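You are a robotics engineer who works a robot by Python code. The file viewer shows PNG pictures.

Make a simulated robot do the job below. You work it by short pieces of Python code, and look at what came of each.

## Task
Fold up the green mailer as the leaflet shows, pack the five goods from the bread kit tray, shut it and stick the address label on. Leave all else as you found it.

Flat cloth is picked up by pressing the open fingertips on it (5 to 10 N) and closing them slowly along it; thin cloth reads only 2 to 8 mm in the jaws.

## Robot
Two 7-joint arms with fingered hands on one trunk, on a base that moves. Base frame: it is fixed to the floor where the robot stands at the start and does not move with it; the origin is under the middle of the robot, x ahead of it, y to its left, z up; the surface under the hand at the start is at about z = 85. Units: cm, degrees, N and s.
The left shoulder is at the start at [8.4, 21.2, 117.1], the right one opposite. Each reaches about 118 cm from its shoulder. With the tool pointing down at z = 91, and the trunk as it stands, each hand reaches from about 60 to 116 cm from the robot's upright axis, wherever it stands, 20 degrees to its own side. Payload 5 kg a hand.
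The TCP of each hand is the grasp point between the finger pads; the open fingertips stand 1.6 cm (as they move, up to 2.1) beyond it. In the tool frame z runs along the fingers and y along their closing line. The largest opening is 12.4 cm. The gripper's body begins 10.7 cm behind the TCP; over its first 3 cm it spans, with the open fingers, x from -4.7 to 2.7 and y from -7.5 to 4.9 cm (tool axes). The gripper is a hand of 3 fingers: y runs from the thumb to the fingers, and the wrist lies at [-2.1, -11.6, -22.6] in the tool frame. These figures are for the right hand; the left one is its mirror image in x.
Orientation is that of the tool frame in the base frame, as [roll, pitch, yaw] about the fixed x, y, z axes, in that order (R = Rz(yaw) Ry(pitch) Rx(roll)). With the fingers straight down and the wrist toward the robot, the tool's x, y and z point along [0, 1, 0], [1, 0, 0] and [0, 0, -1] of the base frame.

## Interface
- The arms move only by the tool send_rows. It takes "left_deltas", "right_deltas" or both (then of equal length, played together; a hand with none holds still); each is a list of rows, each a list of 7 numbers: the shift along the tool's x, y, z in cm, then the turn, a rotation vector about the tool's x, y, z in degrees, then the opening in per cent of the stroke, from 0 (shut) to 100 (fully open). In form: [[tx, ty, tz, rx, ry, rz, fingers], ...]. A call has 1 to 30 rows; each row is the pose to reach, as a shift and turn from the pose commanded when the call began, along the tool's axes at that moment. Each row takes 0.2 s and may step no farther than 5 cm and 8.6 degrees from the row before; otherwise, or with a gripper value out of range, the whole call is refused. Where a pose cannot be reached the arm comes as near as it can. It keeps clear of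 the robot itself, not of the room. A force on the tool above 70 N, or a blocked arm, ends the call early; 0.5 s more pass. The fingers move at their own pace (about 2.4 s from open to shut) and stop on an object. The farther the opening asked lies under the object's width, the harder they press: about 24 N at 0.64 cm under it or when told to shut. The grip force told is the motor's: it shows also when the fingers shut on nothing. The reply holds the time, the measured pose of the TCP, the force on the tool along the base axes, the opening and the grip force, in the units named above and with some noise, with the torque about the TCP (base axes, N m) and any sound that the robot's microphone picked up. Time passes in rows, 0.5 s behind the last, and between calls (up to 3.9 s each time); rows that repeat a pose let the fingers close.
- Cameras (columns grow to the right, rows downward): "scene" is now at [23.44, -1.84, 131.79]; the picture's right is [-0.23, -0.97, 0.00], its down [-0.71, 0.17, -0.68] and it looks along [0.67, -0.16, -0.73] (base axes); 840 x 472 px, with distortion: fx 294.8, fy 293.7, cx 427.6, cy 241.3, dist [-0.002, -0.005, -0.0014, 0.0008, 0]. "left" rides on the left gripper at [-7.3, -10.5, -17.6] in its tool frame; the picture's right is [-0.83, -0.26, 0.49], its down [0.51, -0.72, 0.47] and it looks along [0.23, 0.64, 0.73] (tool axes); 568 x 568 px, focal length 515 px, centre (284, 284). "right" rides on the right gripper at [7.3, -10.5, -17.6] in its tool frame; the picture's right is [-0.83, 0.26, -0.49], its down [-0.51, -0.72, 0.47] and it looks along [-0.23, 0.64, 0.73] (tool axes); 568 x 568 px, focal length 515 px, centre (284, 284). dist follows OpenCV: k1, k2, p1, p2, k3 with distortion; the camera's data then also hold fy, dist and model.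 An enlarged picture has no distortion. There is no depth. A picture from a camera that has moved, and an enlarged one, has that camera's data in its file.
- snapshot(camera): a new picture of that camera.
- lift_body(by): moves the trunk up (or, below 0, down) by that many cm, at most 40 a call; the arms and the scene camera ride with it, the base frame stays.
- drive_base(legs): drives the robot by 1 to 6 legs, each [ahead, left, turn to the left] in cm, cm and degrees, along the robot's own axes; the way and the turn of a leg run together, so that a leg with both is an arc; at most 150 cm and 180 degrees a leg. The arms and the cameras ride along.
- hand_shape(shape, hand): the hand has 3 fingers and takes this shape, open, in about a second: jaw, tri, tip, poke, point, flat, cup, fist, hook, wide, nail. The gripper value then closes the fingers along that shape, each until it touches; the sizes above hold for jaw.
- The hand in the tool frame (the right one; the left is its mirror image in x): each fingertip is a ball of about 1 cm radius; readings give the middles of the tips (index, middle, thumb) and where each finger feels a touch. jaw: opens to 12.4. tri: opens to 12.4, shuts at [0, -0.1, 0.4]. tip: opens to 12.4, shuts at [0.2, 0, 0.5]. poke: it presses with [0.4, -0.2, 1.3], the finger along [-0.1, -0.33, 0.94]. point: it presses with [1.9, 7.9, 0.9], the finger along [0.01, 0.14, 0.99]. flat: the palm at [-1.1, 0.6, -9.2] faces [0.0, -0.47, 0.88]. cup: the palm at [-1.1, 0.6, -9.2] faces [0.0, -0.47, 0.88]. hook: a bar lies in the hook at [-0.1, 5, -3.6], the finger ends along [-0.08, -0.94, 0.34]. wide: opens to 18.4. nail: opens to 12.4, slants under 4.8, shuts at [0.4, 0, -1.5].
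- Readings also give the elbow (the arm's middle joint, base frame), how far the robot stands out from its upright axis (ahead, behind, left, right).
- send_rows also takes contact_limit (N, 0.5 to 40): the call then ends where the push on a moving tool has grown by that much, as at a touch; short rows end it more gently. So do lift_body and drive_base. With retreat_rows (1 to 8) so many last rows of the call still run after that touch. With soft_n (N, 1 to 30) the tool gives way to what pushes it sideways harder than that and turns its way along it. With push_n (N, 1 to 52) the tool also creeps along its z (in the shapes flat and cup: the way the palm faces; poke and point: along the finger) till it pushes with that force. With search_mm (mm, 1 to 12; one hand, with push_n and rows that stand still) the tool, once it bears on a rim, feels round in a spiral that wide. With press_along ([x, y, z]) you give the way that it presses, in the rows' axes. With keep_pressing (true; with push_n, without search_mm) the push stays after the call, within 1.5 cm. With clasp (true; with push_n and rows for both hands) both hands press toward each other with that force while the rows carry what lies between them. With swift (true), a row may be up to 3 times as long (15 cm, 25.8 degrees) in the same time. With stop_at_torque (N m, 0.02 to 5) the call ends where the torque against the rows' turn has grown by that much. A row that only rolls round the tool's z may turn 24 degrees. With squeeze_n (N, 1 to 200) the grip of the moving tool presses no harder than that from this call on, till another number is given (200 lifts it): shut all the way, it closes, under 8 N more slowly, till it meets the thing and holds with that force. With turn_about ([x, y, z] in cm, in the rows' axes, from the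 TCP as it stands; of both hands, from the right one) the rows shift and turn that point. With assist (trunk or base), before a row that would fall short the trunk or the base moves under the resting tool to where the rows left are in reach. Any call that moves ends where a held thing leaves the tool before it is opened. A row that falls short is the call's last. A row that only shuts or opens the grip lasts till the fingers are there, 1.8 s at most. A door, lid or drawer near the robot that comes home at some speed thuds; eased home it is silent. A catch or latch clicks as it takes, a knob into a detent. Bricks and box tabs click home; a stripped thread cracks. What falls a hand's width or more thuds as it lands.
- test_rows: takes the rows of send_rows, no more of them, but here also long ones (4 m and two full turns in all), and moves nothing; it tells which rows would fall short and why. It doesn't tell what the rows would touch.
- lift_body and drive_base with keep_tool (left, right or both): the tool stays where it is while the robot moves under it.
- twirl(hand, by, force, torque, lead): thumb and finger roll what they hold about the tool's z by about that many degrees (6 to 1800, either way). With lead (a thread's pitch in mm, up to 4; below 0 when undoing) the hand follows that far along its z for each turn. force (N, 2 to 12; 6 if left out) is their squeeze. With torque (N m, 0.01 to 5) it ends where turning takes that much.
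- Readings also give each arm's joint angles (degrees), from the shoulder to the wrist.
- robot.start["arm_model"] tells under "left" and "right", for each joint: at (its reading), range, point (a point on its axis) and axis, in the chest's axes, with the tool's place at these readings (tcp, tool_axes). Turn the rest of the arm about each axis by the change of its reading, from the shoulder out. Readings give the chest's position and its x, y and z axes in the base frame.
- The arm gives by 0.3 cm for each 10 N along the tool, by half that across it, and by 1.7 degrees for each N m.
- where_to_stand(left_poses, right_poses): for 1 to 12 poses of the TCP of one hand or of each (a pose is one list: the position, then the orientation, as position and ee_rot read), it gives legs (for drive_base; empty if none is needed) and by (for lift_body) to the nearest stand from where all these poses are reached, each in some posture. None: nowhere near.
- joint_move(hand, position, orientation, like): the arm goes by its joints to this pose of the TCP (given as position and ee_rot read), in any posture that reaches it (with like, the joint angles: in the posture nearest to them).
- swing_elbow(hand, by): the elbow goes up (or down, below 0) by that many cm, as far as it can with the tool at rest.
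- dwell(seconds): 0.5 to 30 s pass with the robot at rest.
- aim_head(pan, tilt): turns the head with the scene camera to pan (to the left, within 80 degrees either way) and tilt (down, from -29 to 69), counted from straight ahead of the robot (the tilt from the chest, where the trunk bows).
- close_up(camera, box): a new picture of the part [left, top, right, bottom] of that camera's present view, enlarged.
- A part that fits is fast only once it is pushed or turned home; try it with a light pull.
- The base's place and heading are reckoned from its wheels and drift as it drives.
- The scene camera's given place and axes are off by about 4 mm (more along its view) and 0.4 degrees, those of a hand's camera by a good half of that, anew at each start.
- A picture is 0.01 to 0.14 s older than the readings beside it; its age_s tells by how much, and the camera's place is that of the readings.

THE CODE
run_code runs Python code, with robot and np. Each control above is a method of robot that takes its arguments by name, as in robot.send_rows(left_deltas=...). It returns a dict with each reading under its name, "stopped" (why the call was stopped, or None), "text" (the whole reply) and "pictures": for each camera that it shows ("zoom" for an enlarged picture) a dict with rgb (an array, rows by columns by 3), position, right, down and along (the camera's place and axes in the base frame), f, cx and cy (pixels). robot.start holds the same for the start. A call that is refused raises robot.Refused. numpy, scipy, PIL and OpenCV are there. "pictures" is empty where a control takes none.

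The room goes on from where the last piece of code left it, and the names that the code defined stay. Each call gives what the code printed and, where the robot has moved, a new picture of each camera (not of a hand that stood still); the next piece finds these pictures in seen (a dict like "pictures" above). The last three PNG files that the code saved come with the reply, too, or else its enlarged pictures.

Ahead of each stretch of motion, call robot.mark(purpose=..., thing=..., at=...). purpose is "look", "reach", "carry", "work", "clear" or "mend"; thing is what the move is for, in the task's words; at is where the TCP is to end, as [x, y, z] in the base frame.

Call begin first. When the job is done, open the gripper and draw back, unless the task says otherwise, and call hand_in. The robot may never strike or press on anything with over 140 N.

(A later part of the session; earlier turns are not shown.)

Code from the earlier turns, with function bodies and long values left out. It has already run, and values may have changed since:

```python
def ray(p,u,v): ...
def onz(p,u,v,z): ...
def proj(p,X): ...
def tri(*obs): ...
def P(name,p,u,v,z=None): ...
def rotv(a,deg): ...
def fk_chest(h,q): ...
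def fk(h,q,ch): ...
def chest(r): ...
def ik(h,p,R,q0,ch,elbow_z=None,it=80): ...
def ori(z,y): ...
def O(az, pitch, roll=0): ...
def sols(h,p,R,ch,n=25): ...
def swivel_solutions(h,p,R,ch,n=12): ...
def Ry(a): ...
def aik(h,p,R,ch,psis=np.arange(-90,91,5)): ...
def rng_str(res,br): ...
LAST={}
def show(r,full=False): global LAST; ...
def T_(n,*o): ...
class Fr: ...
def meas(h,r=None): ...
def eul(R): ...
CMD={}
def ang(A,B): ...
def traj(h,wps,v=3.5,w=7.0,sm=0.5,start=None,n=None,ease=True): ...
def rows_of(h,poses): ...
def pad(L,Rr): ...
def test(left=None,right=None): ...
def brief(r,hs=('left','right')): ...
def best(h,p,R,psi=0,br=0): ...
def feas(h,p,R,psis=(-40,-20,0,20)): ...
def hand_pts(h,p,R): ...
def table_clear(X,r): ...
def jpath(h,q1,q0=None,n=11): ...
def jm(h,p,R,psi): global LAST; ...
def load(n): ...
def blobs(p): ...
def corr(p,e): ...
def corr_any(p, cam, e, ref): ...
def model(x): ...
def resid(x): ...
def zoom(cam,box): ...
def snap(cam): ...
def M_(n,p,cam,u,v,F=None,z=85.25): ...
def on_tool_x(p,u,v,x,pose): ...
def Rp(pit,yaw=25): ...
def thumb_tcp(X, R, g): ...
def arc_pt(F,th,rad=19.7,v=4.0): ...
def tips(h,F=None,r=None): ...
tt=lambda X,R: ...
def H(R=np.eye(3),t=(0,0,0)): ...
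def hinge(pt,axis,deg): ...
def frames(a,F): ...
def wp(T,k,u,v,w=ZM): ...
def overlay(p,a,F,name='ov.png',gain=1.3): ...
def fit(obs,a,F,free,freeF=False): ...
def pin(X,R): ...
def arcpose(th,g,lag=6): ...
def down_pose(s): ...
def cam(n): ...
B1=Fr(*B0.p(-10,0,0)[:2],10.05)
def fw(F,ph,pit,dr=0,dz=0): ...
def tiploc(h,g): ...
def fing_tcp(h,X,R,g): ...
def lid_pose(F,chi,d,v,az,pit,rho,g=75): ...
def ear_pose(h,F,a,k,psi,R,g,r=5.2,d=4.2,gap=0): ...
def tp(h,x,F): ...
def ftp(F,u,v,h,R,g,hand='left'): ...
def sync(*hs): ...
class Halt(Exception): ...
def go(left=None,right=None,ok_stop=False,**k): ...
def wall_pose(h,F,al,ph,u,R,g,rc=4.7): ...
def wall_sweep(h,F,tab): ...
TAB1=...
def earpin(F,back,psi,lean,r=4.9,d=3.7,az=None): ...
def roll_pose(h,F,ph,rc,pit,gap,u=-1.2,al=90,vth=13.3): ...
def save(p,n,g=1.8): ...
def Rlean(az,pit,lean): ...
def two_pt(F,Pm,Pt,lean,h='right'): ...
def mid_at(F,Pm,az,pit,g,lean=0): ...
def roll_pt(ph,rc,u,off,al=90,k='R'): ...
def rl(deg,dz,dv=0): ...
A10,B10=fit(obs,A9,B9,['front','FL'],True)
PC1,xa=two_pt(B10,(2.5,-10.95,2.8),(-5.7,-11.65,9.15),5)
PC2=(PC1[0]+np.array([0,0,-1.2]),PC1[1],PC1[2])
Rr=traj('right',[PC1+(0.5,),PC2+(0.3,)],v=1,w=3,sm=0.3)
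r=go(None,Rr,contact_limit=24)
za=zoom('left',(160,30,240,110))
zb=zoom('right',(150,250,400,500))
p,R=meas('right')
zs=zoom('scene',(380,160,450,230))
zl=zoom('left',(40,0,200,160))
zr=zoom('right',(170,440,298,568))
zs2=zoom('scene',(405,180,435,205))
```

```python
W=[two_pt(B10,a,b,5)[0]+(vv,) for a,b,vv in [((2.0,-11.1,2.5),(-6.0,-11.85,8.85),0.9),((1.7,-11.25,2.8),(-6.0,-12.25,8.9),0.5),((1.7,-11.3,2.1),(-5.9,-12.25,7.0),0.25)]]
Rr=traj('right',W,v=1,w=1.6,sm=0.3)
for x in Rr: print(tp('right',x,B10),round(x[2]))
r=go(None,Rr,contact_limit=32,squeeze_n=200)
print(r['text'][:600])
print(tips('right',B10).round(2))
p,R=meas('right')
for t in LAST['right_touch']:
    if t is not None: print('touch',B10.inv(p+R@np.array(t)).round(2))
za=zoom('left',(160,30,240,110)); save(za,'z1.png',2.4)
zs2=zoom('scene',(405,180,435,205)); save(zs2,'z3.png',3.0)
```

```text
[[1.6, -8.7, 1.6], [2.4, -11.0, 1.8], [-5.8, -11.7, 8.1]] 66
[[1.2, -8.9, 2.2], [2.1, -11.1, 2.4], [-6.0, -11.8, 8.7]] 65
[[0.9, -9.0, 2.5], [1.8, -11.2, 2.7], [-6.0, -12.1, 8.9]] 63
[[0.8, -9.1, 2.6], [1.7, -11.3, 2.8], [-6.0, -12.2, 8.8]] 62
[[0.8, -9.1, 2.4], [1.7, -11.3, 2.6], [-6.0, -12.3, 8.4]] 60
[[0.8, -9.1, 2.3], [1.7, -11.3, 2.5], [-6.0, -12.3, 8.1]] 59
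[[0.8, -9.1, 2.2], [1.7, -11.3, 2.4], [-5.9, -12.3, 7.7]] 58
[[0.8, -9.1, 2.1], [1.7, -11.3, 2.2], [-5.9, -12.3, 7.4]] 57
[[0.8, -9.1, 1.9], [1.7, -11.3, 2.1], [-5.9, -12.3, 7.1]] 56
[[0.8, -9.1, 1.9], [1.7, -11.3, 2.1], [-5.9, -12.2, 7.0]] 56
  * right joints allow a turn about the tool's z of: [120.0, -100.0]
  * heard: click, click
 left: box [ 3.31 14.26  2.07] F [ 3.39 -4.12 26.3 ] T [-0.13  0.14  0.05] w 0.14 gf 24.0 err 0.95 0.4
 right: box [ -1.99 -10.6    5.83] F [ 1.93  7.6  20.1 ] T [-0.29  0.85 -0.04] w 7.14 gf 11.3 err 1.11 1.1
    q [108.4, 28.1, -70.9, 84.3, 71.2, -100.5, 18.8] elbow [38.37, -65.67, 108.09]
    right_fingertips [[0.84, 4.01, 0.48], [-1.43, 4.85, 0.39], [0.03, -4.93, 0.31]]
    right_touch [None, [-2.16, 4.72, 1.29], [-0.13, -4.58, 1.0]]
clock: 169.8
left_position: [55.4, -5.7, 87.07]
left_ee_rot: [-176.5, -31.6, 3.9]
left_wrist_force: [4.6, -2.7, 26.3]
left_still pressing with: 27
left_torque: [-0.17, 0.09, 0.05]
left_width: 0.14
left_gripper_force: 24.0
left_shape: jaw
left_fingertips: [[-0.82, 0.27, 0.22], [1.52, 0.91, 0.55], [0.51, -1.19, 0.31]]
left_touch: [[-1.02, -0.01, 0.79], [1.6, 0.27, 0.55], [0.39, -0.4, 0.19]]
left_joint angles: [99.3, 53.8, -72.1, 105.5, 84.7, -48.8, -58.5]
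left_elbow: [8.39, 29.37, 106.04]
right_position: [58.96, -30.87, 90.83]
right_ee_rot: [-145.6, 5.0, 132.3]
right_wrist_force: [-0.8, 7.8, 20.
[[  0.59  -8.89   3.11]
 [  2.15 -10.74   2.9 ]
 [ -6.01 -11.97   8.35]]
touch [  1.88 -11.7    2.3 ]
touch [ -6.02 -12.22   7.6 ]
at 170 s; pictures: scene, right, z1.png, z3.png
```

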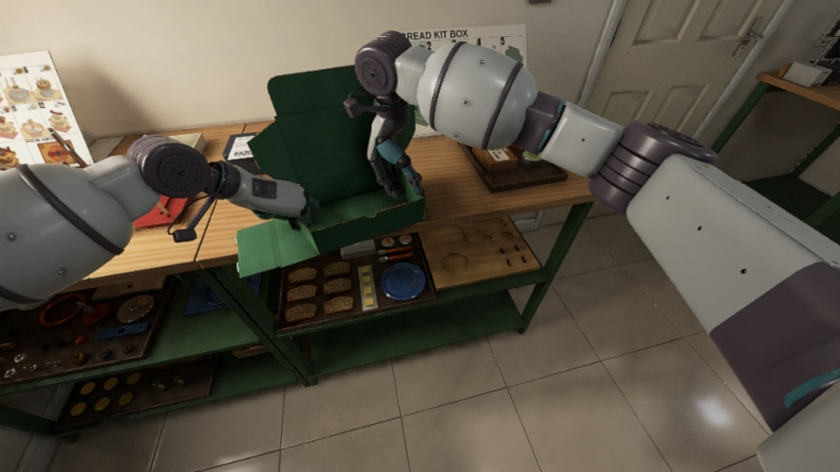

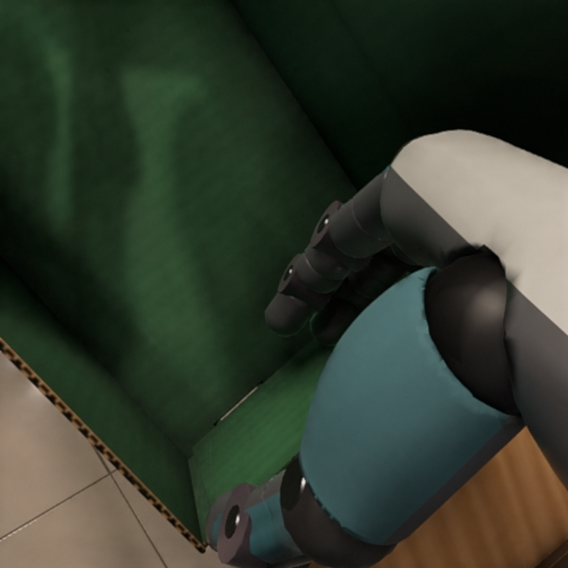

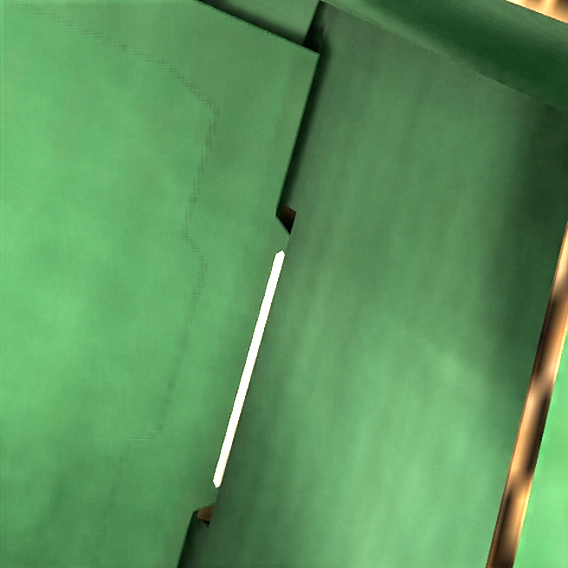

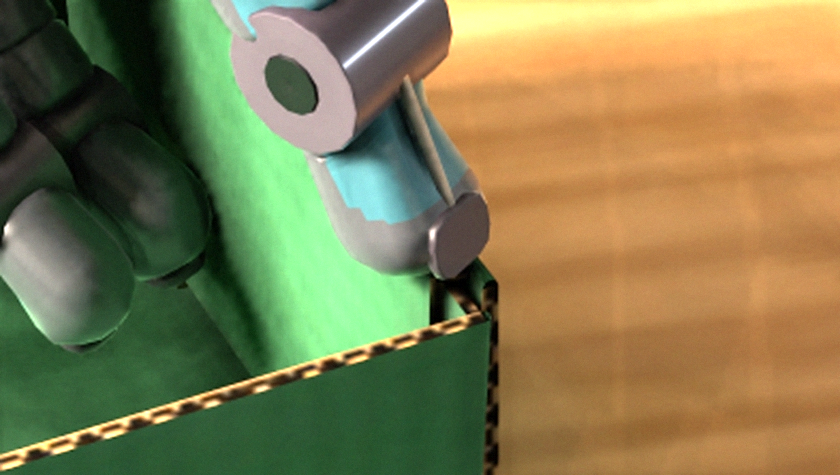

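```python
W=[two_pt(B10,(1.9,-10.3,3.2),(-6.0,-11.7,9.2),5)[0]+(1.5,),two_pt(B10,(2.6,-8.2,3.0),(-5.5,-9.0,8.4),4)[0]+(2.5,)]
Rf=B10.r(O(0,89.3))
W+=[(B10.p(0.6,-5.6,3.0),B10.r(O(3,95)),58),(B10.p(0.7,-5.2,1.95),Rf,58,1.0)]
Rr=traj('right',W,v=3,w=6.5,sm=0.4)
for x in Rr: print(tp('right',x,B10),round(x[2]))
if test(None,Rr):
    robot.mark(purpose='reach',thing='green mailer: hold its floor down',at=[float(x) for x in Rr[-1][0]])
    r=go(None,Rr,ok_stop=True)
    print(tips('right',B10).round(2))
```

```text
[[0.8, -9.0, 2.0], [1.7, -11.2, 2.2], [-5.9, -12.2, 7.2]] 56
[[0.9, -8.4, 2.6], [1.9, -10.5, 2.8], [-6.0, -11.8, 8.4]] 61
[[1.5, -6.8, 2.9], [2.4, -9.0, 3.1], [-5.7, -10.0, 8.7]] 62
[[2.3, -5.8, 2.7], [3.0, -8.1, 2.9], [-5.4, -8.7, 7.8]] 61
[[2.9, -5.5, 2.6], [3.5, -7.8, 2.7], [-5.2, -8.1, 6.8]] 60
[[3.6, -5.2, 2.5], [4.0, -7.5, 2.6], [-5.0, -7.5, 5.8]] 60
[[4.2, -4.9, 2.3], [4.5, -7.3, 2.4], [-4.7, -6.9, 4.8]] 59
[[4.7, -4.7, 2.2], [4.9, -7.1, 2.3], [-4.3, -6.3, 3.8]] 58
[[5.1, -4.5, 2.0], [5.2, -6.9, 2.0], [-4.0, -5.7, 2.7]] 58
[[5.3, -4.4, 1.6], [5.3, -6.8, 1.6], [-4.0, -5.3, 1.7]] 58
[[5.3, -4.4, 1.6], [5.3, -6.8, 1.5], [-3.9, -5.2, 1.6]] 58
TEST 11 rows: every row is in reach
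right fingertips at the last pose, as now bent (base frame): [[63.3, -22.9, 86.5], [64.8, -24.8, 86.5], [55.0, -26.6, 86.6]]
  * right joints allow a turn about the tool's z of: [120.0, -210.0]
 left: box [ 3.36 14.24  2.06] F [ 0.65 -1.73 27.7 ] T [-0.08  0.11  0.12] w 0.14 gf 24.0 err 0.97 0.6
 right: box [ 0.69 -5.26  2.05] F [ 1.37 -0.61 -0.6 ] T [-0.01  0.04  0.  ] w 7.29 gf 0.1 err 0.12 0.3
    q [97.5, 35.5, -68.4, 105.7, 42.3, -79.0, 54.1] elbow [34.2, -72.1, 101.28]
    right_fingertips [[0.83, 4.6, 0.45], [-1.47, 4.71, 0.45], [-0.02, -4.68, 0.29]]
    right_touch [None, None, [0.5, -5.38, 1.6]]
[[ 5.3  -4.45  1.66]
 [ 5.4  -6.75  1.67]
 [-3.99 -5.25  1.69]]
at 173 s; pictures: scene, right
```

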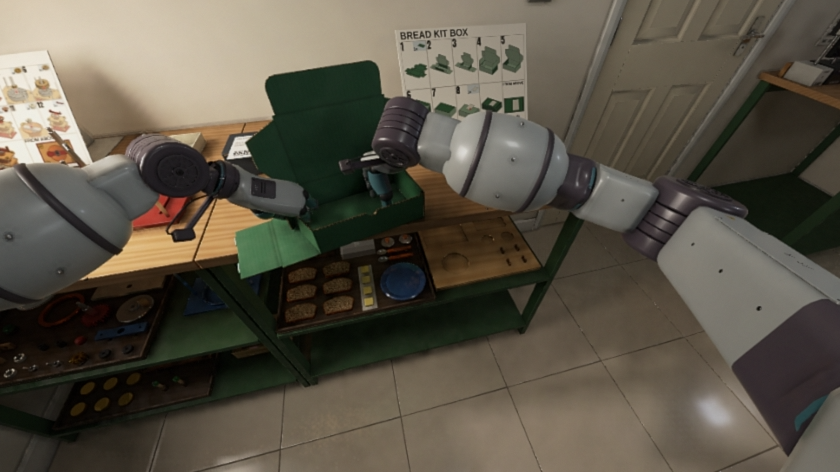

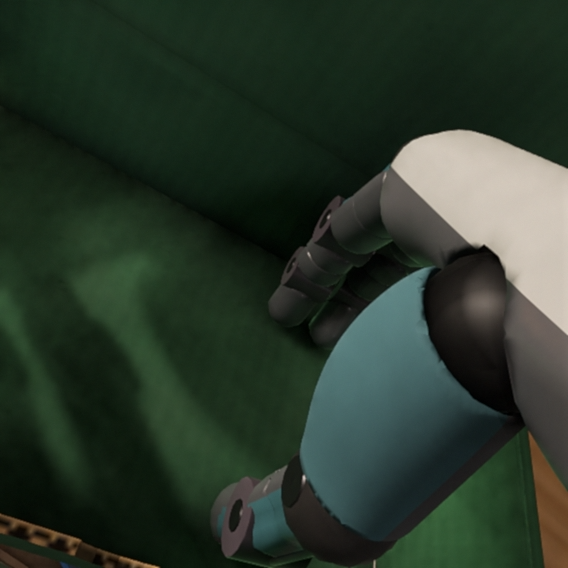

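```python
z3=zoom('scene',(220,130,460,300)); save(z3,'z3.png',2.0)
pl=snap('left'); save(pl,'z1.png',1.6)
overlay(z3,A10,B10,'ovs.png',2.0)
```

```text
at 173 s; pictures: z3.png, z1.png, ovs.png
```

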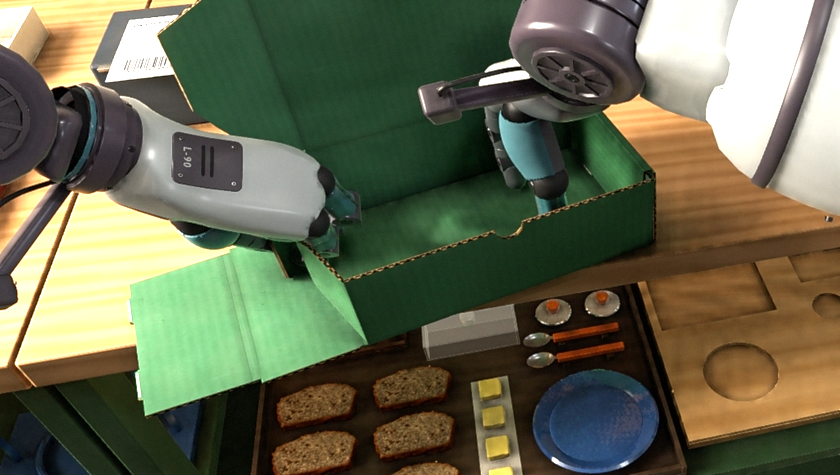

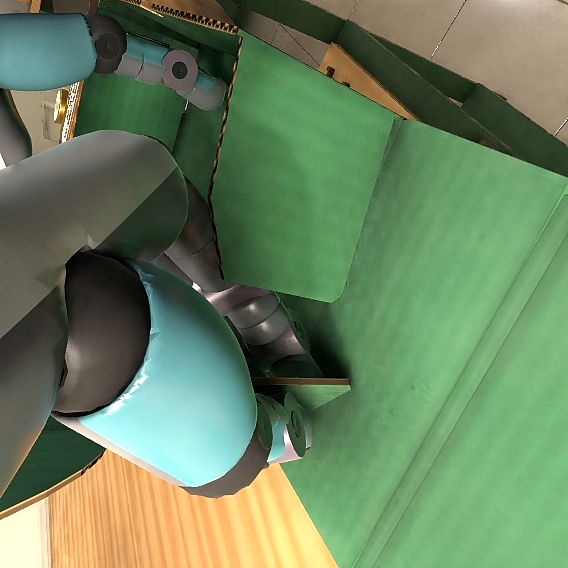

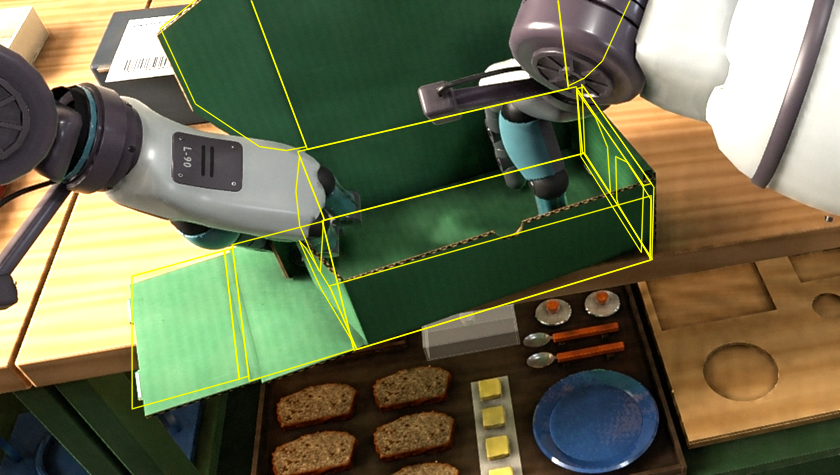

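```python
obs=[(pl,'FL',(-14.8,11.95),(241,38)),(pl,'FL',(-14.8,16.75),(209,197)),(pl,'FL',(-13.45,19.3),(222,278)),(pl,'FL',(-8.35,11.95),(396,117)),(pl,'oL',(-8,12.15),(407,120)),(pl,'oL',(-8,19.55),(563,176)),
(z3,'front',(-15.2,11.95),(344,281)),(z3,'front',(-8.1,11.95),(368,344)),(z3,'front',(-8.1,-11.95),(655,241)),(z3,'front',(-15.2,-11.95),(653,176)),(z3,'iL',(-7.27,27.27),(145,416)),(z3,'iL',(7.27,27.27),(130,285))]
A11,B11=fit(obs,A10,B10,['front','FL'],True); BX=B11
print(tips('right',B11).round(2)); print(tips('left',B11).round(2))
overlay(z3,A11,B11,'ovs.png',2.0)
for v in (-12,-5,0,12,20,27,35,45):
    f=lambda u:B1.inv(B11.p(u,v,0))[0]+3.85
    print('edge at v',v,'u',round(-f(0)/(f(1)-f(0)),1))
S=wall_sweep('left',B11,TAB1)
for x in S: print(tp('left',x,B11),round(x[2]),'wrist',(x[0]+x[1]@np.array([2.1,-11.6,-22.6])).round(0),feas('left',x[0],x[1]))
```

```text
{'front': 87.1, 'back': 89.0, 'lid': -3.0, 'dL': 22.4, 'BL': 80.0, 'FL': 77.9, 'BR': 90.0, 'FR': 90.0, 'oR': 88.0, 'iR': 180.0} Fr(58.24,-20.18,24.43,85.00) res [0.25 0.07 0.14 0.24 0.32 0.12 0.05 0.12 0.4  0.18 0.13 0.04]
[[ 3.97 -4.45  1.66]
 [ 3.9  -6.75  1.67]
 [-5.35 -4.54  1.69]]
[[ 2.82 14.3   1.43]
 [ 4.57 13.11  2.41]
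 [ 4.4  15.28  2.13]]
edge at v -12 u -9.8
edge at v -5 u -8.0
edge at v 0 u -6.8
edge at v 12 u -3.7
edge at v 20 u -1.6
edge at v 27 u 0.2
edge at v 35 u 2.2
edge at v 45 u 4.8
[[-5.8, 25.0, -0.1], [-5.0, 25.7, -2.3], [-19.2, 25.8, -5.5]] 100 wrist [16. 14. 84.] -90..-20,-10..35 [121  96 -25   4] [121 129  -8 -20] [ 121 -109  -13 -134] [ 121  -92  -31 -143]
[[-5.8, 24.7, 3.1], [-4.9, 25.6, 1.1], [-18.8, 26.3, -2.9]] 100 wrist [16. 14. 88.] -90..-15,-5..30 [124  90 -28   9] [124 105  -9   2] [ 124 -104  -10 -142] [ 124  -89  -28 -148]
[[-5.4, 23.4, 6.4], [-4.2, 24.5, 4.6], [-17.4, 26.7, -0.8]] 100 wrist [19. 15. 92.] -90..-10,0..25 [124  89 -32   5] [124 101 -14   1] [ 124 -124   -6 -127] [ 124  -93  -24 -150]
[[-4.0, 21.3, 9.2], [-2.4, 22.4, 7.8], [-13.4, 26.8, 1.2]] 92 wrist [23. 17. 96.] -90..-5,5..20 [121  94 -38  -7] [121 109 -20 -14] [121 179  -8 -76] [ 121 -109  -20 -140]
[[-2.4, 18.6, 11.3], [-0.4, 19.6, 10.3], [-8.6, 25.8, 3.6]] 82 wrist [ 29.  18. 100.] -90..0,15..25 [115  99 -45 -19] [115 116 -28 -28] [115 158 -16 -62] [ 115 -136  -19 -121]
[[-1.2, 15.4, 12.7], [1.0, 16.1, 12.1], [-4.3, 23.6, 6.0]] 72 wrist [ 36.  17. 104.] -90..5,20..25 [109 102 -53 -30] [109 119 -37 -38] [109 149 -25 -61] [ 109 -161  -23 -103]
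[[-0.9, 12.1, 13.1], [1.5, 12.3, 12.9], [-1.4, 20.2, 7.8]] 62 wrist [ 42.  15. 108.] -90..10,30..30 [103 104 -61 -39] [103 120 -46 -47] [103 145 -34 -64] [ 103 -177  -29  -94]
[[-0.9, 9.4, 12.3], [1.5, 9.4, 12.3], [-0.1, 17.1, 8.7]] 52 wrist [ 46.  11. 111.] -90..15 [100 100 -68 -42] [100 115 -53 -47] [100 136 -40 -60] [100 168 -33 -83]
[[-0.9, 7.5, 10.7], [1.5, 7.5, 10.7], [-0.1, 14.7, 8.5]] 44 wrist [ 48.   7. 113.] -90..25 [ 99  93 -73 -36] [ 99 106 -57 -39] [ 99 124 -43 -47] [ 99 152 -33 -67]
[[-0.9, 6.6, 8.7], [1.5, 6.6, 8.7], [-0.1, 13.4, 7.7]] 38 wrist [ 50.   4. 114.] -85..30 [ 98  86 -79 -32] [ 98  99 -63 -33] [ 98 115 -48 -39] [ 98 138 -35 -52]
at 173 s; pictures: ovs.png
```

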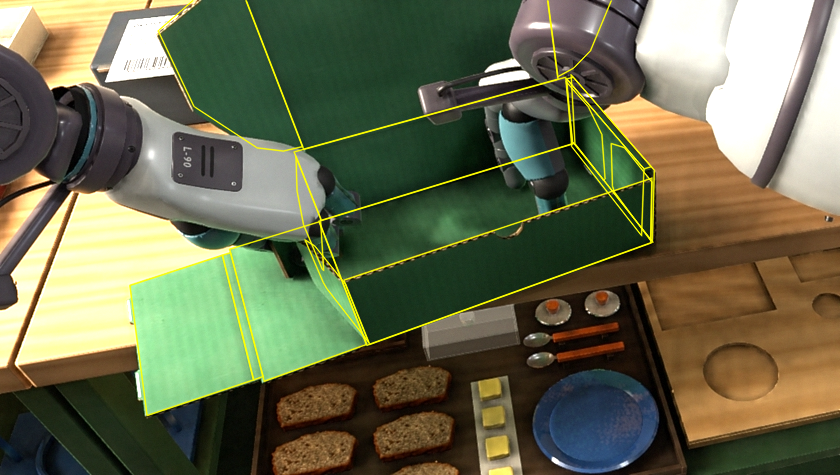

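```python
sync('left'); sync('right')
pL,RL=CMD['left']; print(B11.inv(pL))
Rh=B11.r(O(-90,56)); ph_=B11.p(2.2,24.8,1.55)-Rh@tiploc('left',0)[2]
WL=[(pL+[0,0,1.0],RL,12,0.7),(B11.p(3.3,14.3,9.8),RL,24,2.6),(B11.p(2.4,21.5,8.0),B11.r(rotv([0,1,0],-8)@O(-91,68)),10),(ph_+[0,0,0.8],Rh,0),(ph_,Rh,0,0.7)]
Ll=traj('left',WL,v=3,w=7,sm=0.45)
Ll=[CMD['left']+(0,)]+Ll
for x in Ll: print(tp('left',x,B11),round(x[2]))
pR,RR=CMD['right']
Rr=[(pR+[0,0,-0.35],RR,58),(pR+[0,0,-0.55],RR,58)]
if test(Ll,Rr):
    robot.mark(purpose='reach',thing='green mailer: hold the flat left side flap',at=[float(x) for x in ph_])
    r=go(Ll,Rr,ok_stop=True)
    print(tips('left',B11).round(2)); print(tips('right',B11).round(2))
```

```text
[ 3.62 14.32  1.35]
[[2.9, 13.5, 0.5], [4.8, 12.8, 1.7], [4.1, 15.3, 1.2]] 0
[[2.8, 13.5, 0.6], [4.8, 12.7, 1.8], [4.1, 15.4, 1.2]] 1
[[2.7, 13.1, 1.1], [4.6, 12.4, 2.3], [4.3, 15.7, 1.8]] 7
[[2.5, 12.7, 2.6], [4.5, 12.0, 3.8], [4.3, 16.1, 3.4]] 14
[[2.4, 12.5, 5.0], [4.3, 11.8, 6.2], [4.3, 16.3, 5.8]] 18
[[2.2, 12.3, 7.5], [4.1, 11.6, 8.7], [4.3, 16.6, 8.3]] 22
[[2.0, 12.9, 8.7], [4.0, 12.3, 9.9], [4.1, 17.4, 9.3]] 22
[[1.9, 14.4, 8.7], [4.0, 13.9, 9.7], [3.8, 18.6, 8.8]] 20
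[[1.8, 15.9, 8.6], [4.0, 15.5, 9.4], [3.4, 19.9, 8.3]] 17
[[1.7, 17.4, 8.4], [4.0, 17.2, 9.0], [3.1, 21.1, 7.8]] 14
[[1.6, 19.0, 8.2], [3.9, 18.9, 8.6], [2.7, 22.3, 7.3]] 11
[[1.5, 20.5, 7.0], [3.9, 20.5, 7.2], [2.5, 23.4, 5.9]] 8
[[1.4, 21.9, 5.0], [3.8, 21.9, 5.1], [2.3, 24.2, 3.9]] 3
[[1.4, 22.8, 3.3], [3.8, 22.8, 3.3], [2.2, 24.7, 2.2]] 0
[[1.4, 22.9, 2.7], [3.8, 22.9, 2.7], [2.2, 24.8, 1.6]] 0
[[1.4, 22.9, 2.6], [3.8, 22.9, 2.6], [2.2, 24.8, 1.5]] 0
TEST 16 rows: every row is in reach
left fingertips at the last pose, as now bent (base frame): [[49.6, 2.0, 86.7], [51.9, 2.5, 86.8], [50.2, 3.6, 85.8]]
right fingertips at the last pose, as now bent (base frame): [[63.8, -22.7, 86.0], [64.7, -24.8, 86.0], [55.3, -26.6, 85.9]]
  * left joints allow a turn about the tool's z of: [130.0, -40.0]
  * right joints allow a turn about the tool's z of: [120.0, -210.0]
 left: box [ 2.09 24.23  2.  ] F [-0.26  2.09  2.6 ] T [ 0.    0.01 -0.02] w 0.0 gf 24.3 err 0.46 0.6
    q [81.0, 61.4, -55.4, 91.2, 138.6, -52.5, -76.5] elbow [-0.41, 31.69, 101.85]
    left_fingertips [[-0.88, 0.7, 0.51], [1.49, 0.35, 0.4], [0.08, -0.38, 0.22]]
 right: box [-0.6  -4.84  1.81] F [-1.12 -0.04 11.1 ] T [0.1  0.35 0.05] w 7.05 gf 0.1 err 0.33 0.5
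    q [97.5, 35.4, -68.3, 105.4, 42.8, -79.1, 53.7] elbow [34.15, -71.5, 101.36]
    right_fingertips [[0.72, 4.33, 0.57], [-1.52, 4.57, 0.51], [-0.05, -4.7, 0.31]]
    right_touch [[1.3, 4.69, 1.63], [-1.09, 4.22, 1.62], [0.51, -5.35, 1.52]]
[[ 1.21 23.36  1.97]
 [ 3.58 23.72  1.85]
 [ 2.17 24.42  1.61]]
[[ 3.77 -4.46  1.26]
 [ 3.84 -6.72  1.32]
 [-5.29 -4.52  1.48]]
at 176 s; pictures: scene, left
```

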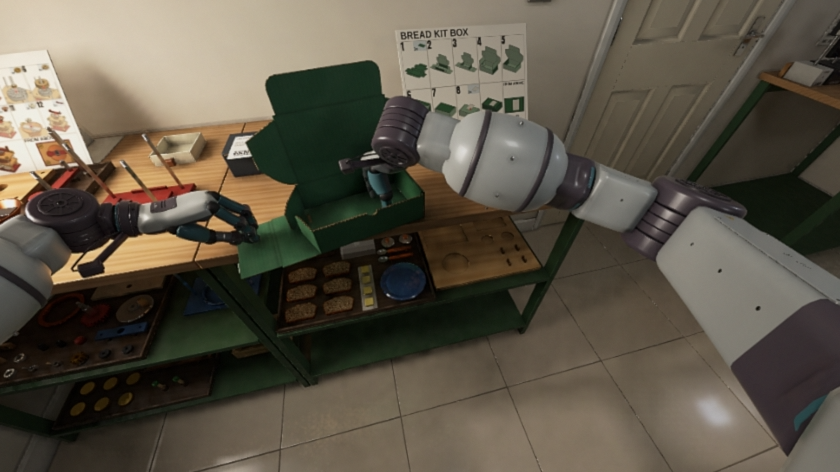

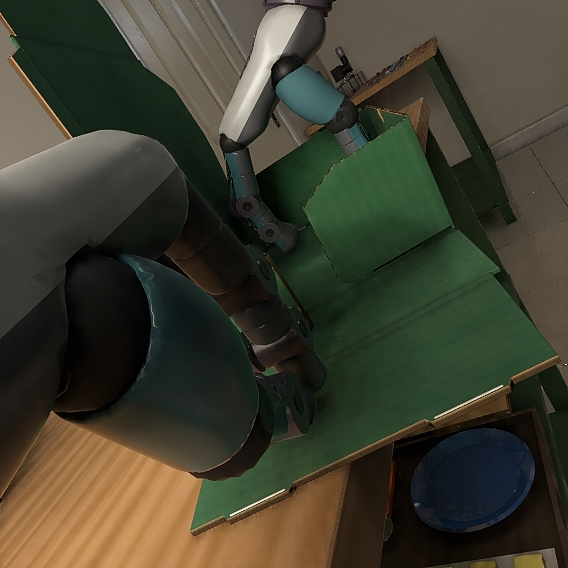

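```python
z3=zoom('scene',(230,160,350,280)); save(z3,'z3.png',2.2)
z1=zoom('left',(200,100,480,380)); save(z1,'z1.png',2.0)
overlay(z3,dict(A11,BL=62),B11,'ovs.png',2.2)
```

```text
at 176 s; pictures: z3.png, z1.png, ovs.png
```

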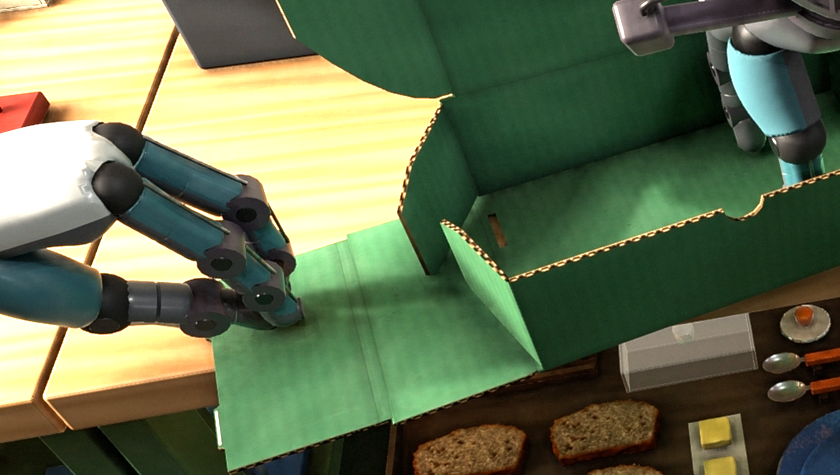

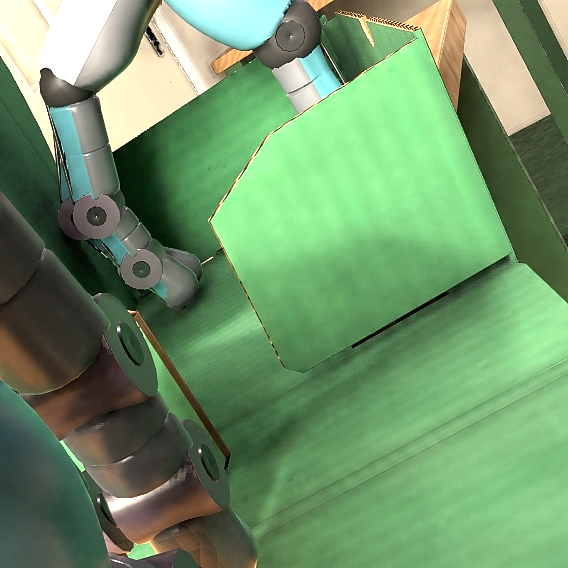

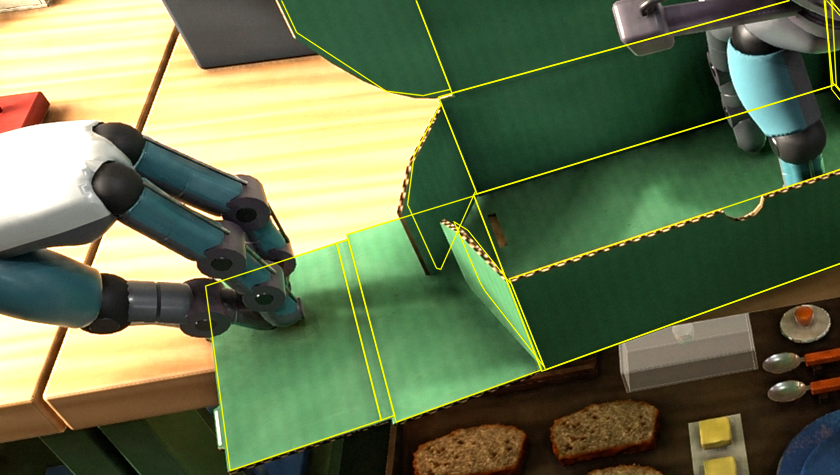

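```python
A11['BL']=57
robot.mark(purpose='work',thing='green mailer: hold the left side flap down',at=[float(x) for x in ph_])
go([CMD['left']+(0,)]*3,push_n=15,keep_pressing=True,press_along=[float(x) for x in CMD['left'][1].T@np.array([0,0,-1.])])
Q=lambda u,v,h,pit,g,vv=3.5,az=0:(B11.p(u,v,h),B11.r(O(az,pit)),g,vv)
WR=[Q(-0.6,-4.5,3.0,89,56,1.5,-3),Q(-0.3,5,9.6,85,42),Q(0,17.2,9.9,83,40),Q(0,18.3,8.0,84,40,2.5),Q(0,18.2,5.0,86,40,2.5),Q(0,12,4.8,89,48,2.6),Q(0,7,4.6,90,70,2.2),Q(0,2.0,4.4,90,72,2.0),Q(-0.5,-3.8,2.8,90,58,2.5),Q(-0.5,-4.3,2.0,89,58,1.0)]
Rr=traj('right',WR,v=3,w=7,sm=0.45)
for x in Rr: print(tp('right',x,B11),round(x[2]))
print(tips('left',B11).round(2))
test(None,Rr)
```

```text
* left joints allow a turn about the tool's z of: [130.0, -40.0]
 left: box [ 2.05 24.36  1.78] F [ 0.5  2.3 12.8] T [-0.02  0.04  0.02] w 0.0 gf 24.0 err 0.0 0.0
    q [80.6, 61.3, -55.1, 91.0, 138.7, -52.6, -76.8] elbow [-0.42, 31.6, 101.85]
    left_mean force [-1.02, 1.58, 9.07]
    left_still pressing with 15
    left_fingertips [[-1.01, 0.84, 0.48], [1.47, 0.46, 0.39], [0.03, -0.2, 0.1]]
 right: box [-0.63 -4.84  1.81] F [ 0.41 -0.3  11.1 ] T [0.05 0.38 0.04] w 7.06 gf 0.9 err 0.32 0.5
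[[4.0, -4.4, 1.3], [3.8, -6.8, 1.3], [-5.3, -4.5, 1.3]] 58
[[3.9, -3.8, 2.4], [3.8, -6.1, 2.4], [-5.1, -4.1, 2.4]] 56
[[3.8, -1.5, 4.3], [3.7, -3.9, 4.3], [-4.8, -2.0, 4.2]] 53
[[3.6, 1.4, 6.4], [3.6, -1.0, 6.4], [-4.5, 0.8, 6.1]] 48
[[3.4, 4.4, 8.4], [3.4, 2.0, 8.4], [-4.1, 3.6, 8.0]] 44
[[3.4, 7.6, 9.5], [3.4, 5.2, 9.5], [-3.9, 6.8, 9.0]] 42
[[3.4, 11.1, 9.6], [3.4, 8.7, 9.6], [-3.7, 10.3, 9.1]] 41
[[3.5, 14.6, 9.8], [3.5, 12.2, 9.7], [-3.6, 13.8, 9.1]] 41
[[3.5, 17.7, 9.4], [3.5, 15.3, 9.4], [-3.5, 16.8, 8.8]] 40
[[3.5, 18.9, 7.5], [3.5, 16.6, 7.5], [-3.5, 18.1, 7.0]] 40
[[3.6, 18.6, 5.3], [3.6, 16.3, 5.3], [-3.5, 17.8, 5.0]] 41
[[3.7, 16.4, 4.7], [3.7, 14.1, 4.6], [-3.7, 15.6, 4.4]] 43
[[3.9, 13.9, 4.5], [3.9, 11.5, 4.5], [-4.0, 13.1, 4.4]] 47
[[4.3, 11.7, 4.4], [4.3, 9.3, 4.3], [-4.4, 10.8, 4.4]] 53
[[4.8, 9.7, 4.3], [4.8, 7.3, 4.2], [-4.9, 8.9, 4.3]] 62
[[5.3, 7.8, 4.2], [5.3, 5.4, 4.1], [-5.3, 7.0, 4.3]] 69
[[5.4, 5.8, 4.1], [5.4, 3.4, 4.0], [-5.4, 5.0, 4.2]] 71
[[5.4, 3.8, 4.0], [5.4, 1.4, 4.0], [-5.5, 3.0, 4.1]] 71
[[5.2, 1.6, 3.6], [5.2, -0.8, 3.6], [-5.4, 0.8, 3.7]] 69
[[4.6, -0.8, 2.9], [4.6, -3.2, 2.9], [-5.3, -1.6, 3.1]] 63
[[4.2, -2.8, 2.3], [4.2, -5.2, 2.2], [-5.2, -3.6, 2.4]] 59
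[[4.1, -3.4, 1.7], [4.1, -5.8, 1.7], [-5.1, -4.2, 1.7]] 58
[[4.1, -3.5, 1.6], [4.1, -5.9, 1.6], [-5.1, -4.3, 1.6]] 58
[[ 1.04 23.39  1.85]
 [ 3.52 23.76  1.7 ]
 [ 2.08 24.47  1.59]]
TEST 23 rows: every row is in reach
right fingertips at the last pose, as now bent (base frame): [[63.4, -21.8, 86.5], [64.4, -23.9, 86.5], [55.4, -26.4, 86.5]]
at 177 s; pictures: scene
```

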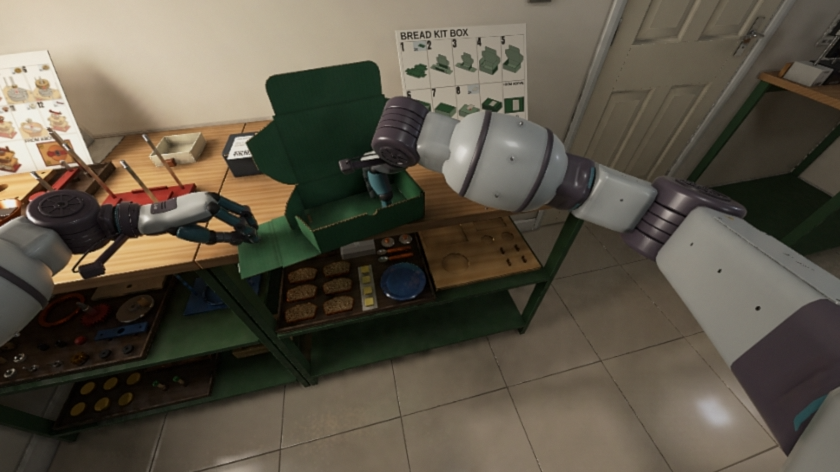

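```python
WR[6]=Q(0.1,7,4.6,90,66,2.2); WR[7]=Q(0.1,2.0,4.4,90,67,2.0)
Rr=traj('right',WR,v=3,w=7,sm=0.45)
robot.mark(purpose='work',thing='green mailer: fold both left ears in',at=[float(x) for x in Rr[-1][0]])
r=go(None,Rr,ok_stop=True)
print(tips('left',B11).round(2)); print(tips('right',B11).round(2))
z3=zoom('scene',(220,130,460,300)); overlay(z3,dict(A11,BL=90,FL=90),B11,'ovs.png',2.0)
z1=zoom('left',(200,100,480,380)); save(z1,'z1.png',2.0)
```

```text
* right joints allow a turn about the tool's z of: [130.0, -210.0]
 left: box [ 2.19 24.24  1.7 ] F [-0.29  1.78 14.1 ] T [-0.03  0.05 -0.01] w 0.0 gf 23.9 err 0.2 0.3
 right: box [-0.49 -4.43  2.  ] F [-0.1   0.26  0.1 ] T [-0.01 -0.02 -0.02] w 7.06 gf 0.1 err 0.13 0.4
    q [97.7, 35.6, -68.3, 105.0, 44.5, -76.4, 49.2] elbow [34.15, -71.74, 101.39]
    right_fingertips [[0.83, 4.53, 0.57], [-1.61, 4.5, 0.5], [0.02, -4.7, 0.31]]
[[ 1.11 23.24  1.66]
 [ 3.66 23.64  1.61]
 [ 2.21 24.29  1.56]]
[[ 4.04 -3.59  1.48]
 [ 4.02 -6.03  1.55]
 [-5.19 -4.42  1.64]]
at 183 s; pictures: scene, right, ovs.png, z1.png
```

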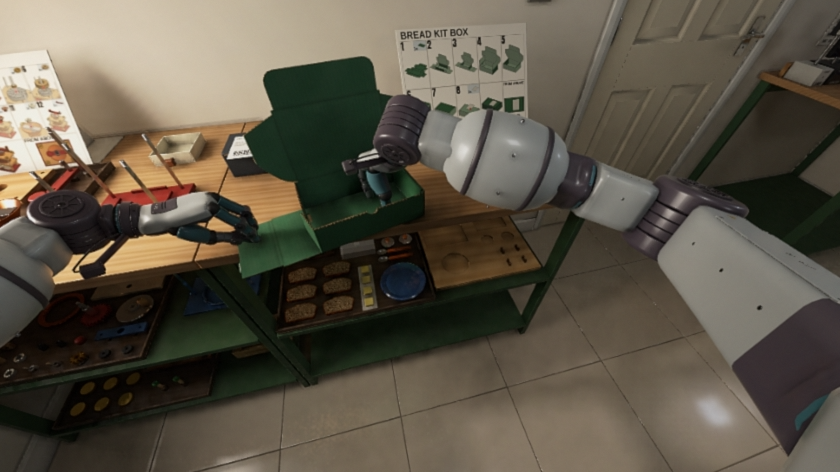

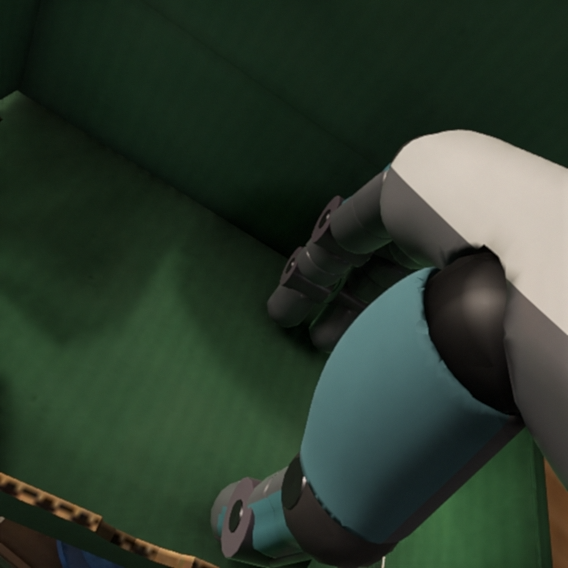

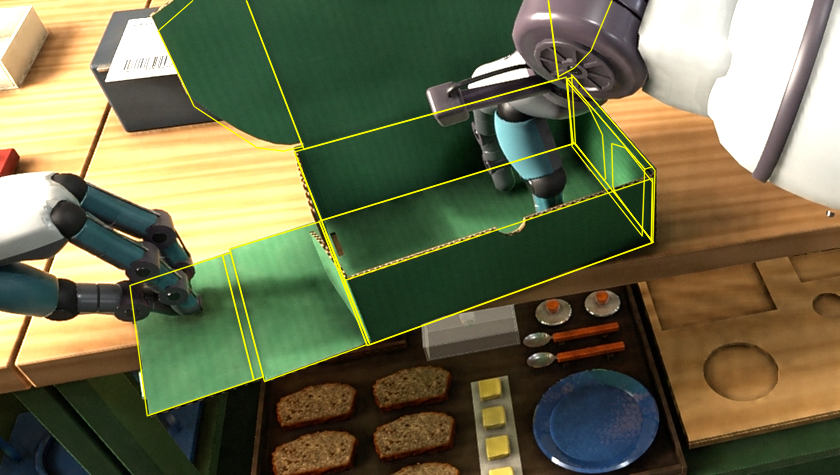

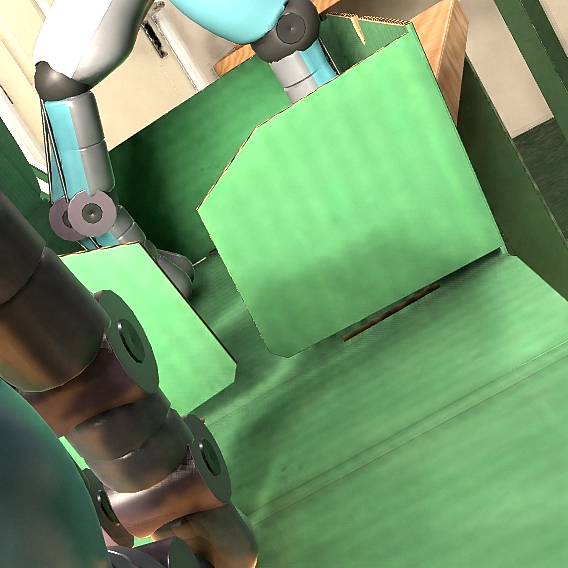

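```python
obs=[(z1,'FL',(-14.8,11.95),(408,30)),(z1,'FL',(-14.8,16.75),(258,127)),(z1,'FL',(-13.45,19.3),(198,209)),(z1,'FL',(-8.35,11.95),(498,249)),(z1,'FL',(-8.35,18.95),(290,357)),(z1,'oL',(-8,12.15),(510,254)),
(z1,'BL',(13.45,19.3),(139,242)),(z1,'BL',(8.75,19.3),(236,361)),(z1,'BL',(8.35,18.95),(234,381)),
(z3,'front',(-15.2,11.95),(346,279)),(z3,'front',(-8.1,11.95),(369,344)),(z3,'front',(-8.1,-11.95),(654,241)),(z3,'front',(-15.2,-11.95),(653,174)),(z3,'iL',(-7.27,27.27),(147,415)),(z3,'iL',(7.27,27.27),(131,285)),(z3,'back',(15.25,11.95),(297,150))]
A12,B12=fit(obs,dict(A11,BL=88),B11,['front','FL','BL','back'],True); BX=B12
TAB2=[(3,2,-5.0,85,19,70,100),(15,8,-4.8,85,23,66,100),(30,10,-4.0,86,29,58,100),(45,11,-2.6,87,36,46,92),(60,12,-1.0,88,43,33,82),(75,13,0.2,89,50,20,72),(88,18,0.6,90,56,8,62),(91,42,0.6,90,64,0,52),(92,68,0.6,90,72,0,44),(92,92,0.6,90,80,0,38)]
S=wall_sweep('left',B12,TAB2)
Rh0=B12.r(O(-85,18,-70))
sync('left'); pL,RL=CMD['left']
ap=[(pL+[0,0,1.4],RL,4,1.2),ftp(B12,-1.5,28.5,4.5,B12.r(O(-88,42,-26)),40),ftp(B12,-5.0,31.0,1.5,B12.r(O(-86,26,-55)),80),ftp(B12,-5.4,30.2,-2.4,Rh0,100),ftp(B12,-5.0,24.9,-2.4,Rh0,100)]
La=traj('left',ap,v=3.5,w=7.5,sm=0.45)
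for x in La: print(tp('left',x,B12),round(x[2]))
print()
Ls=traj('left',S,v=3.0,w=6.5,sm=0.4,start=La[-1])
for x in Ls: print(tp('left',x,B12),round(x[2]))
test(La+Ls,None)
```

```text
{'front': 86.3, 'back': 86.5, 'lid': -3.0, 'dL': 22.4, 'BL': 96.8, 'FL': 88.2, 'BR': 90.0, 'FR': 90.0, 'oR': 88.0, 'iR': 180.0} Fr(58.52,-20.20,24.60,85.00) res [0.4  0.09 0.22 0.28 0.17 0.05 0.19 0.15 0.13 0.02 0.22 0.23 0.19 0.18 0.1  0.23]
[[1.2, 23.1, 1.7], [3.6, 23.1, 1.7], [2.0, 25.0, 0.6]] 0
[[1.1, 23.1, 2.7], [3.5, 23.1, 2.6], [1.9, 25.3, 1.3]] 3
[[0.6, 23.8, 3.3], [2.9, 23.9, 3.1], [1.1, 26.7, 1.4]] 10
[[-0.2, 25.1, 3.7], [2.1, 25.4, 3.3], [-0.3, 28.7, 0.9]] 19
[[-0.8, 26.4, 4.0], [1.5, 26.9, 3.5], [-1.8, 30.5, 0.3]] 28
[[-1.3, 27.8, 4.3], [0.9, 28.5, 3.6], [-3.3, 32.2, -0.2]] 36
[[-2.0, 28.7, 4.2], [0.0, 29.5, 3.3], [-5.3, 33.2, -1.1]] 45
[[-2.8, 29.1, 3.7], [-0.9, 29.9, 2.6], [-7.5, 33.5, -2.2]] 54
[[-3.6, 29.6, 3.1], [-1.8, 30.5, 1.7], [-9.7, 33.7, -3.3]] 62
[[-4.3, 30.2, 2.4], [-2.8, 31.2, 0.8], [-12.1, 33.8, -4.3]] 71
[[-4.9, 30.8, 1.5], [-3.6, 31.7, -0.3], [-14.3, 33.6, -5.2]] 80
[[-5.1, 30.6, 0.0], [-4.1, 31.5, -1.9], [-16.2, 32.7, -6.3]] 88
[[-5.3, 30.1, -1.6], [-4.4, 30.9, -3.7], [-18.0, 31.3, -7.4]] 96
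[[-5.2, 27.9, -2.4], [-4.5, 28.7, -4.5], [-18.6, 28.7, -7.8]] 100
[[-5.0, 25.3, -2.4], [-4.3, 26.0, -4.5], [-18.4, 26.0, -7.8]] 100
[[-5.0, 24.9, -2.4], [-4.2, 25.6, -4.5], [-18.4, 25.6, -7.8]] 100

[[-5.0, 24.9, -2.0], [-4.2, 25.7, -4.1], [-18.4, 25.7, -7.4]] 100
[[-4.9, 24.9, 0.5], [-4.1, 25.7, -1.6], [-18.2, 25.9, -5.0]] 100
[[-4.7, 24.5, 3.3], [-3.8, 25.4, 1.3], [-17.6, 26.3, -2.9]] 100
[[-4.2, 23.8, 5.5], [-3.1, 24.8, 3.6], [-16.5, 26.6, -1.4]] 100
[[-3.6, 22.9, 7.1], [-2.3, 23.9, 5.4], [-15.0, 26.8, -0.4]] 98
[[-3.0, 21.9, 8.4], [-1.5, 23.0, 6.9], [-13.2, 26.8, 0.6]] 94
[[-2.4, 20.9, 9.5], [-0.7, 22.0, 8.2], [-11.3, 26.7, 1.6]] 91
[[-1.7, 19.8, 10.4], [0.1, 20.8, 9.2], [-9.4, 26.3, 2.5]] 87
[[-1.1, 18.7, 11.2], [0.9, 19.6, 10.3], [-7.4, 25.8, 3.5]] 82
[[-0.5, 17.3, 11.9], [1.5, 18.2, 11.1], [-5.5, 25.0, 4.5]] 78
[[-0.0, 16.0, 12.4], [2.1, 16.7, 11.8], [-3.7, 24.0, 5.5]] 74
[[0.3, 14.6, 12.8], [2.5, 15.2, 12.3], [-2.2, 22.8, 6.4]] 70
[[0.4, 13.0, 13.0], [2.8, 13.4, 12.7], [-0.8, 21.3, 7.2]] 65
[[0.6, 11.5, 12.9], [2.9, 11.7, 12.8], [0.3, 19.6, 7.9]] 60
[[0.6, 10.0, 12.5], [3.0, 10.0, 12.4], [1.1, 17.9, 8.5]] 54
[[0.6, 8.5, 11.5], [3.0, 8.4, 11.5], [1.4, 16.0, 8.6]] 48
[[0.6, 7.3, 10.2], [3.0, 7.3, 10.2], [1.4, 14.4, 8.3]] 43
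[[0.6, 6.7, 8.9], [3.0, 6.7, 8.9], [1.4, 13.5, 7.8]] 39
[[0.6, 6.6, 8.7], [3.0, 6.6, 8.7], [1.4, 13.4, 7.7]] 38
TEST 35 rows: every row is in reach
left fingertips at the last pose, as now bent (base frame): [[55.1, -11.9, 92.7], [57.1, -10.4, 92.8], [55.6, -10.5, 93.0]]
at 183 s; pictures: scene
```

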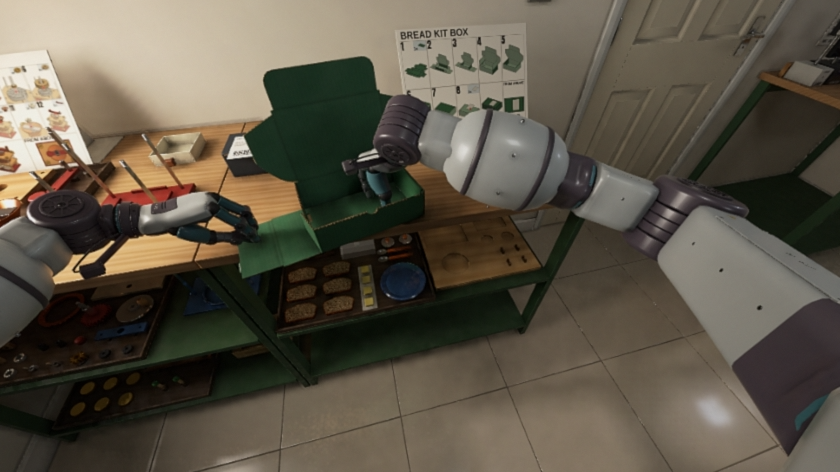

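```python
z4=zoom('scene',(220,45,400,200)); save(z4,'z3.png',2.4); overlay(z4,A12,B12,'ovs.png',2.4)
z5=zoom('left',(0,0,260,260)); overlay(z5,A12,B12,'z1.png',2.4)
```

```text
at 183 s; pictures: z3.png, ovs.png, z1.png
```

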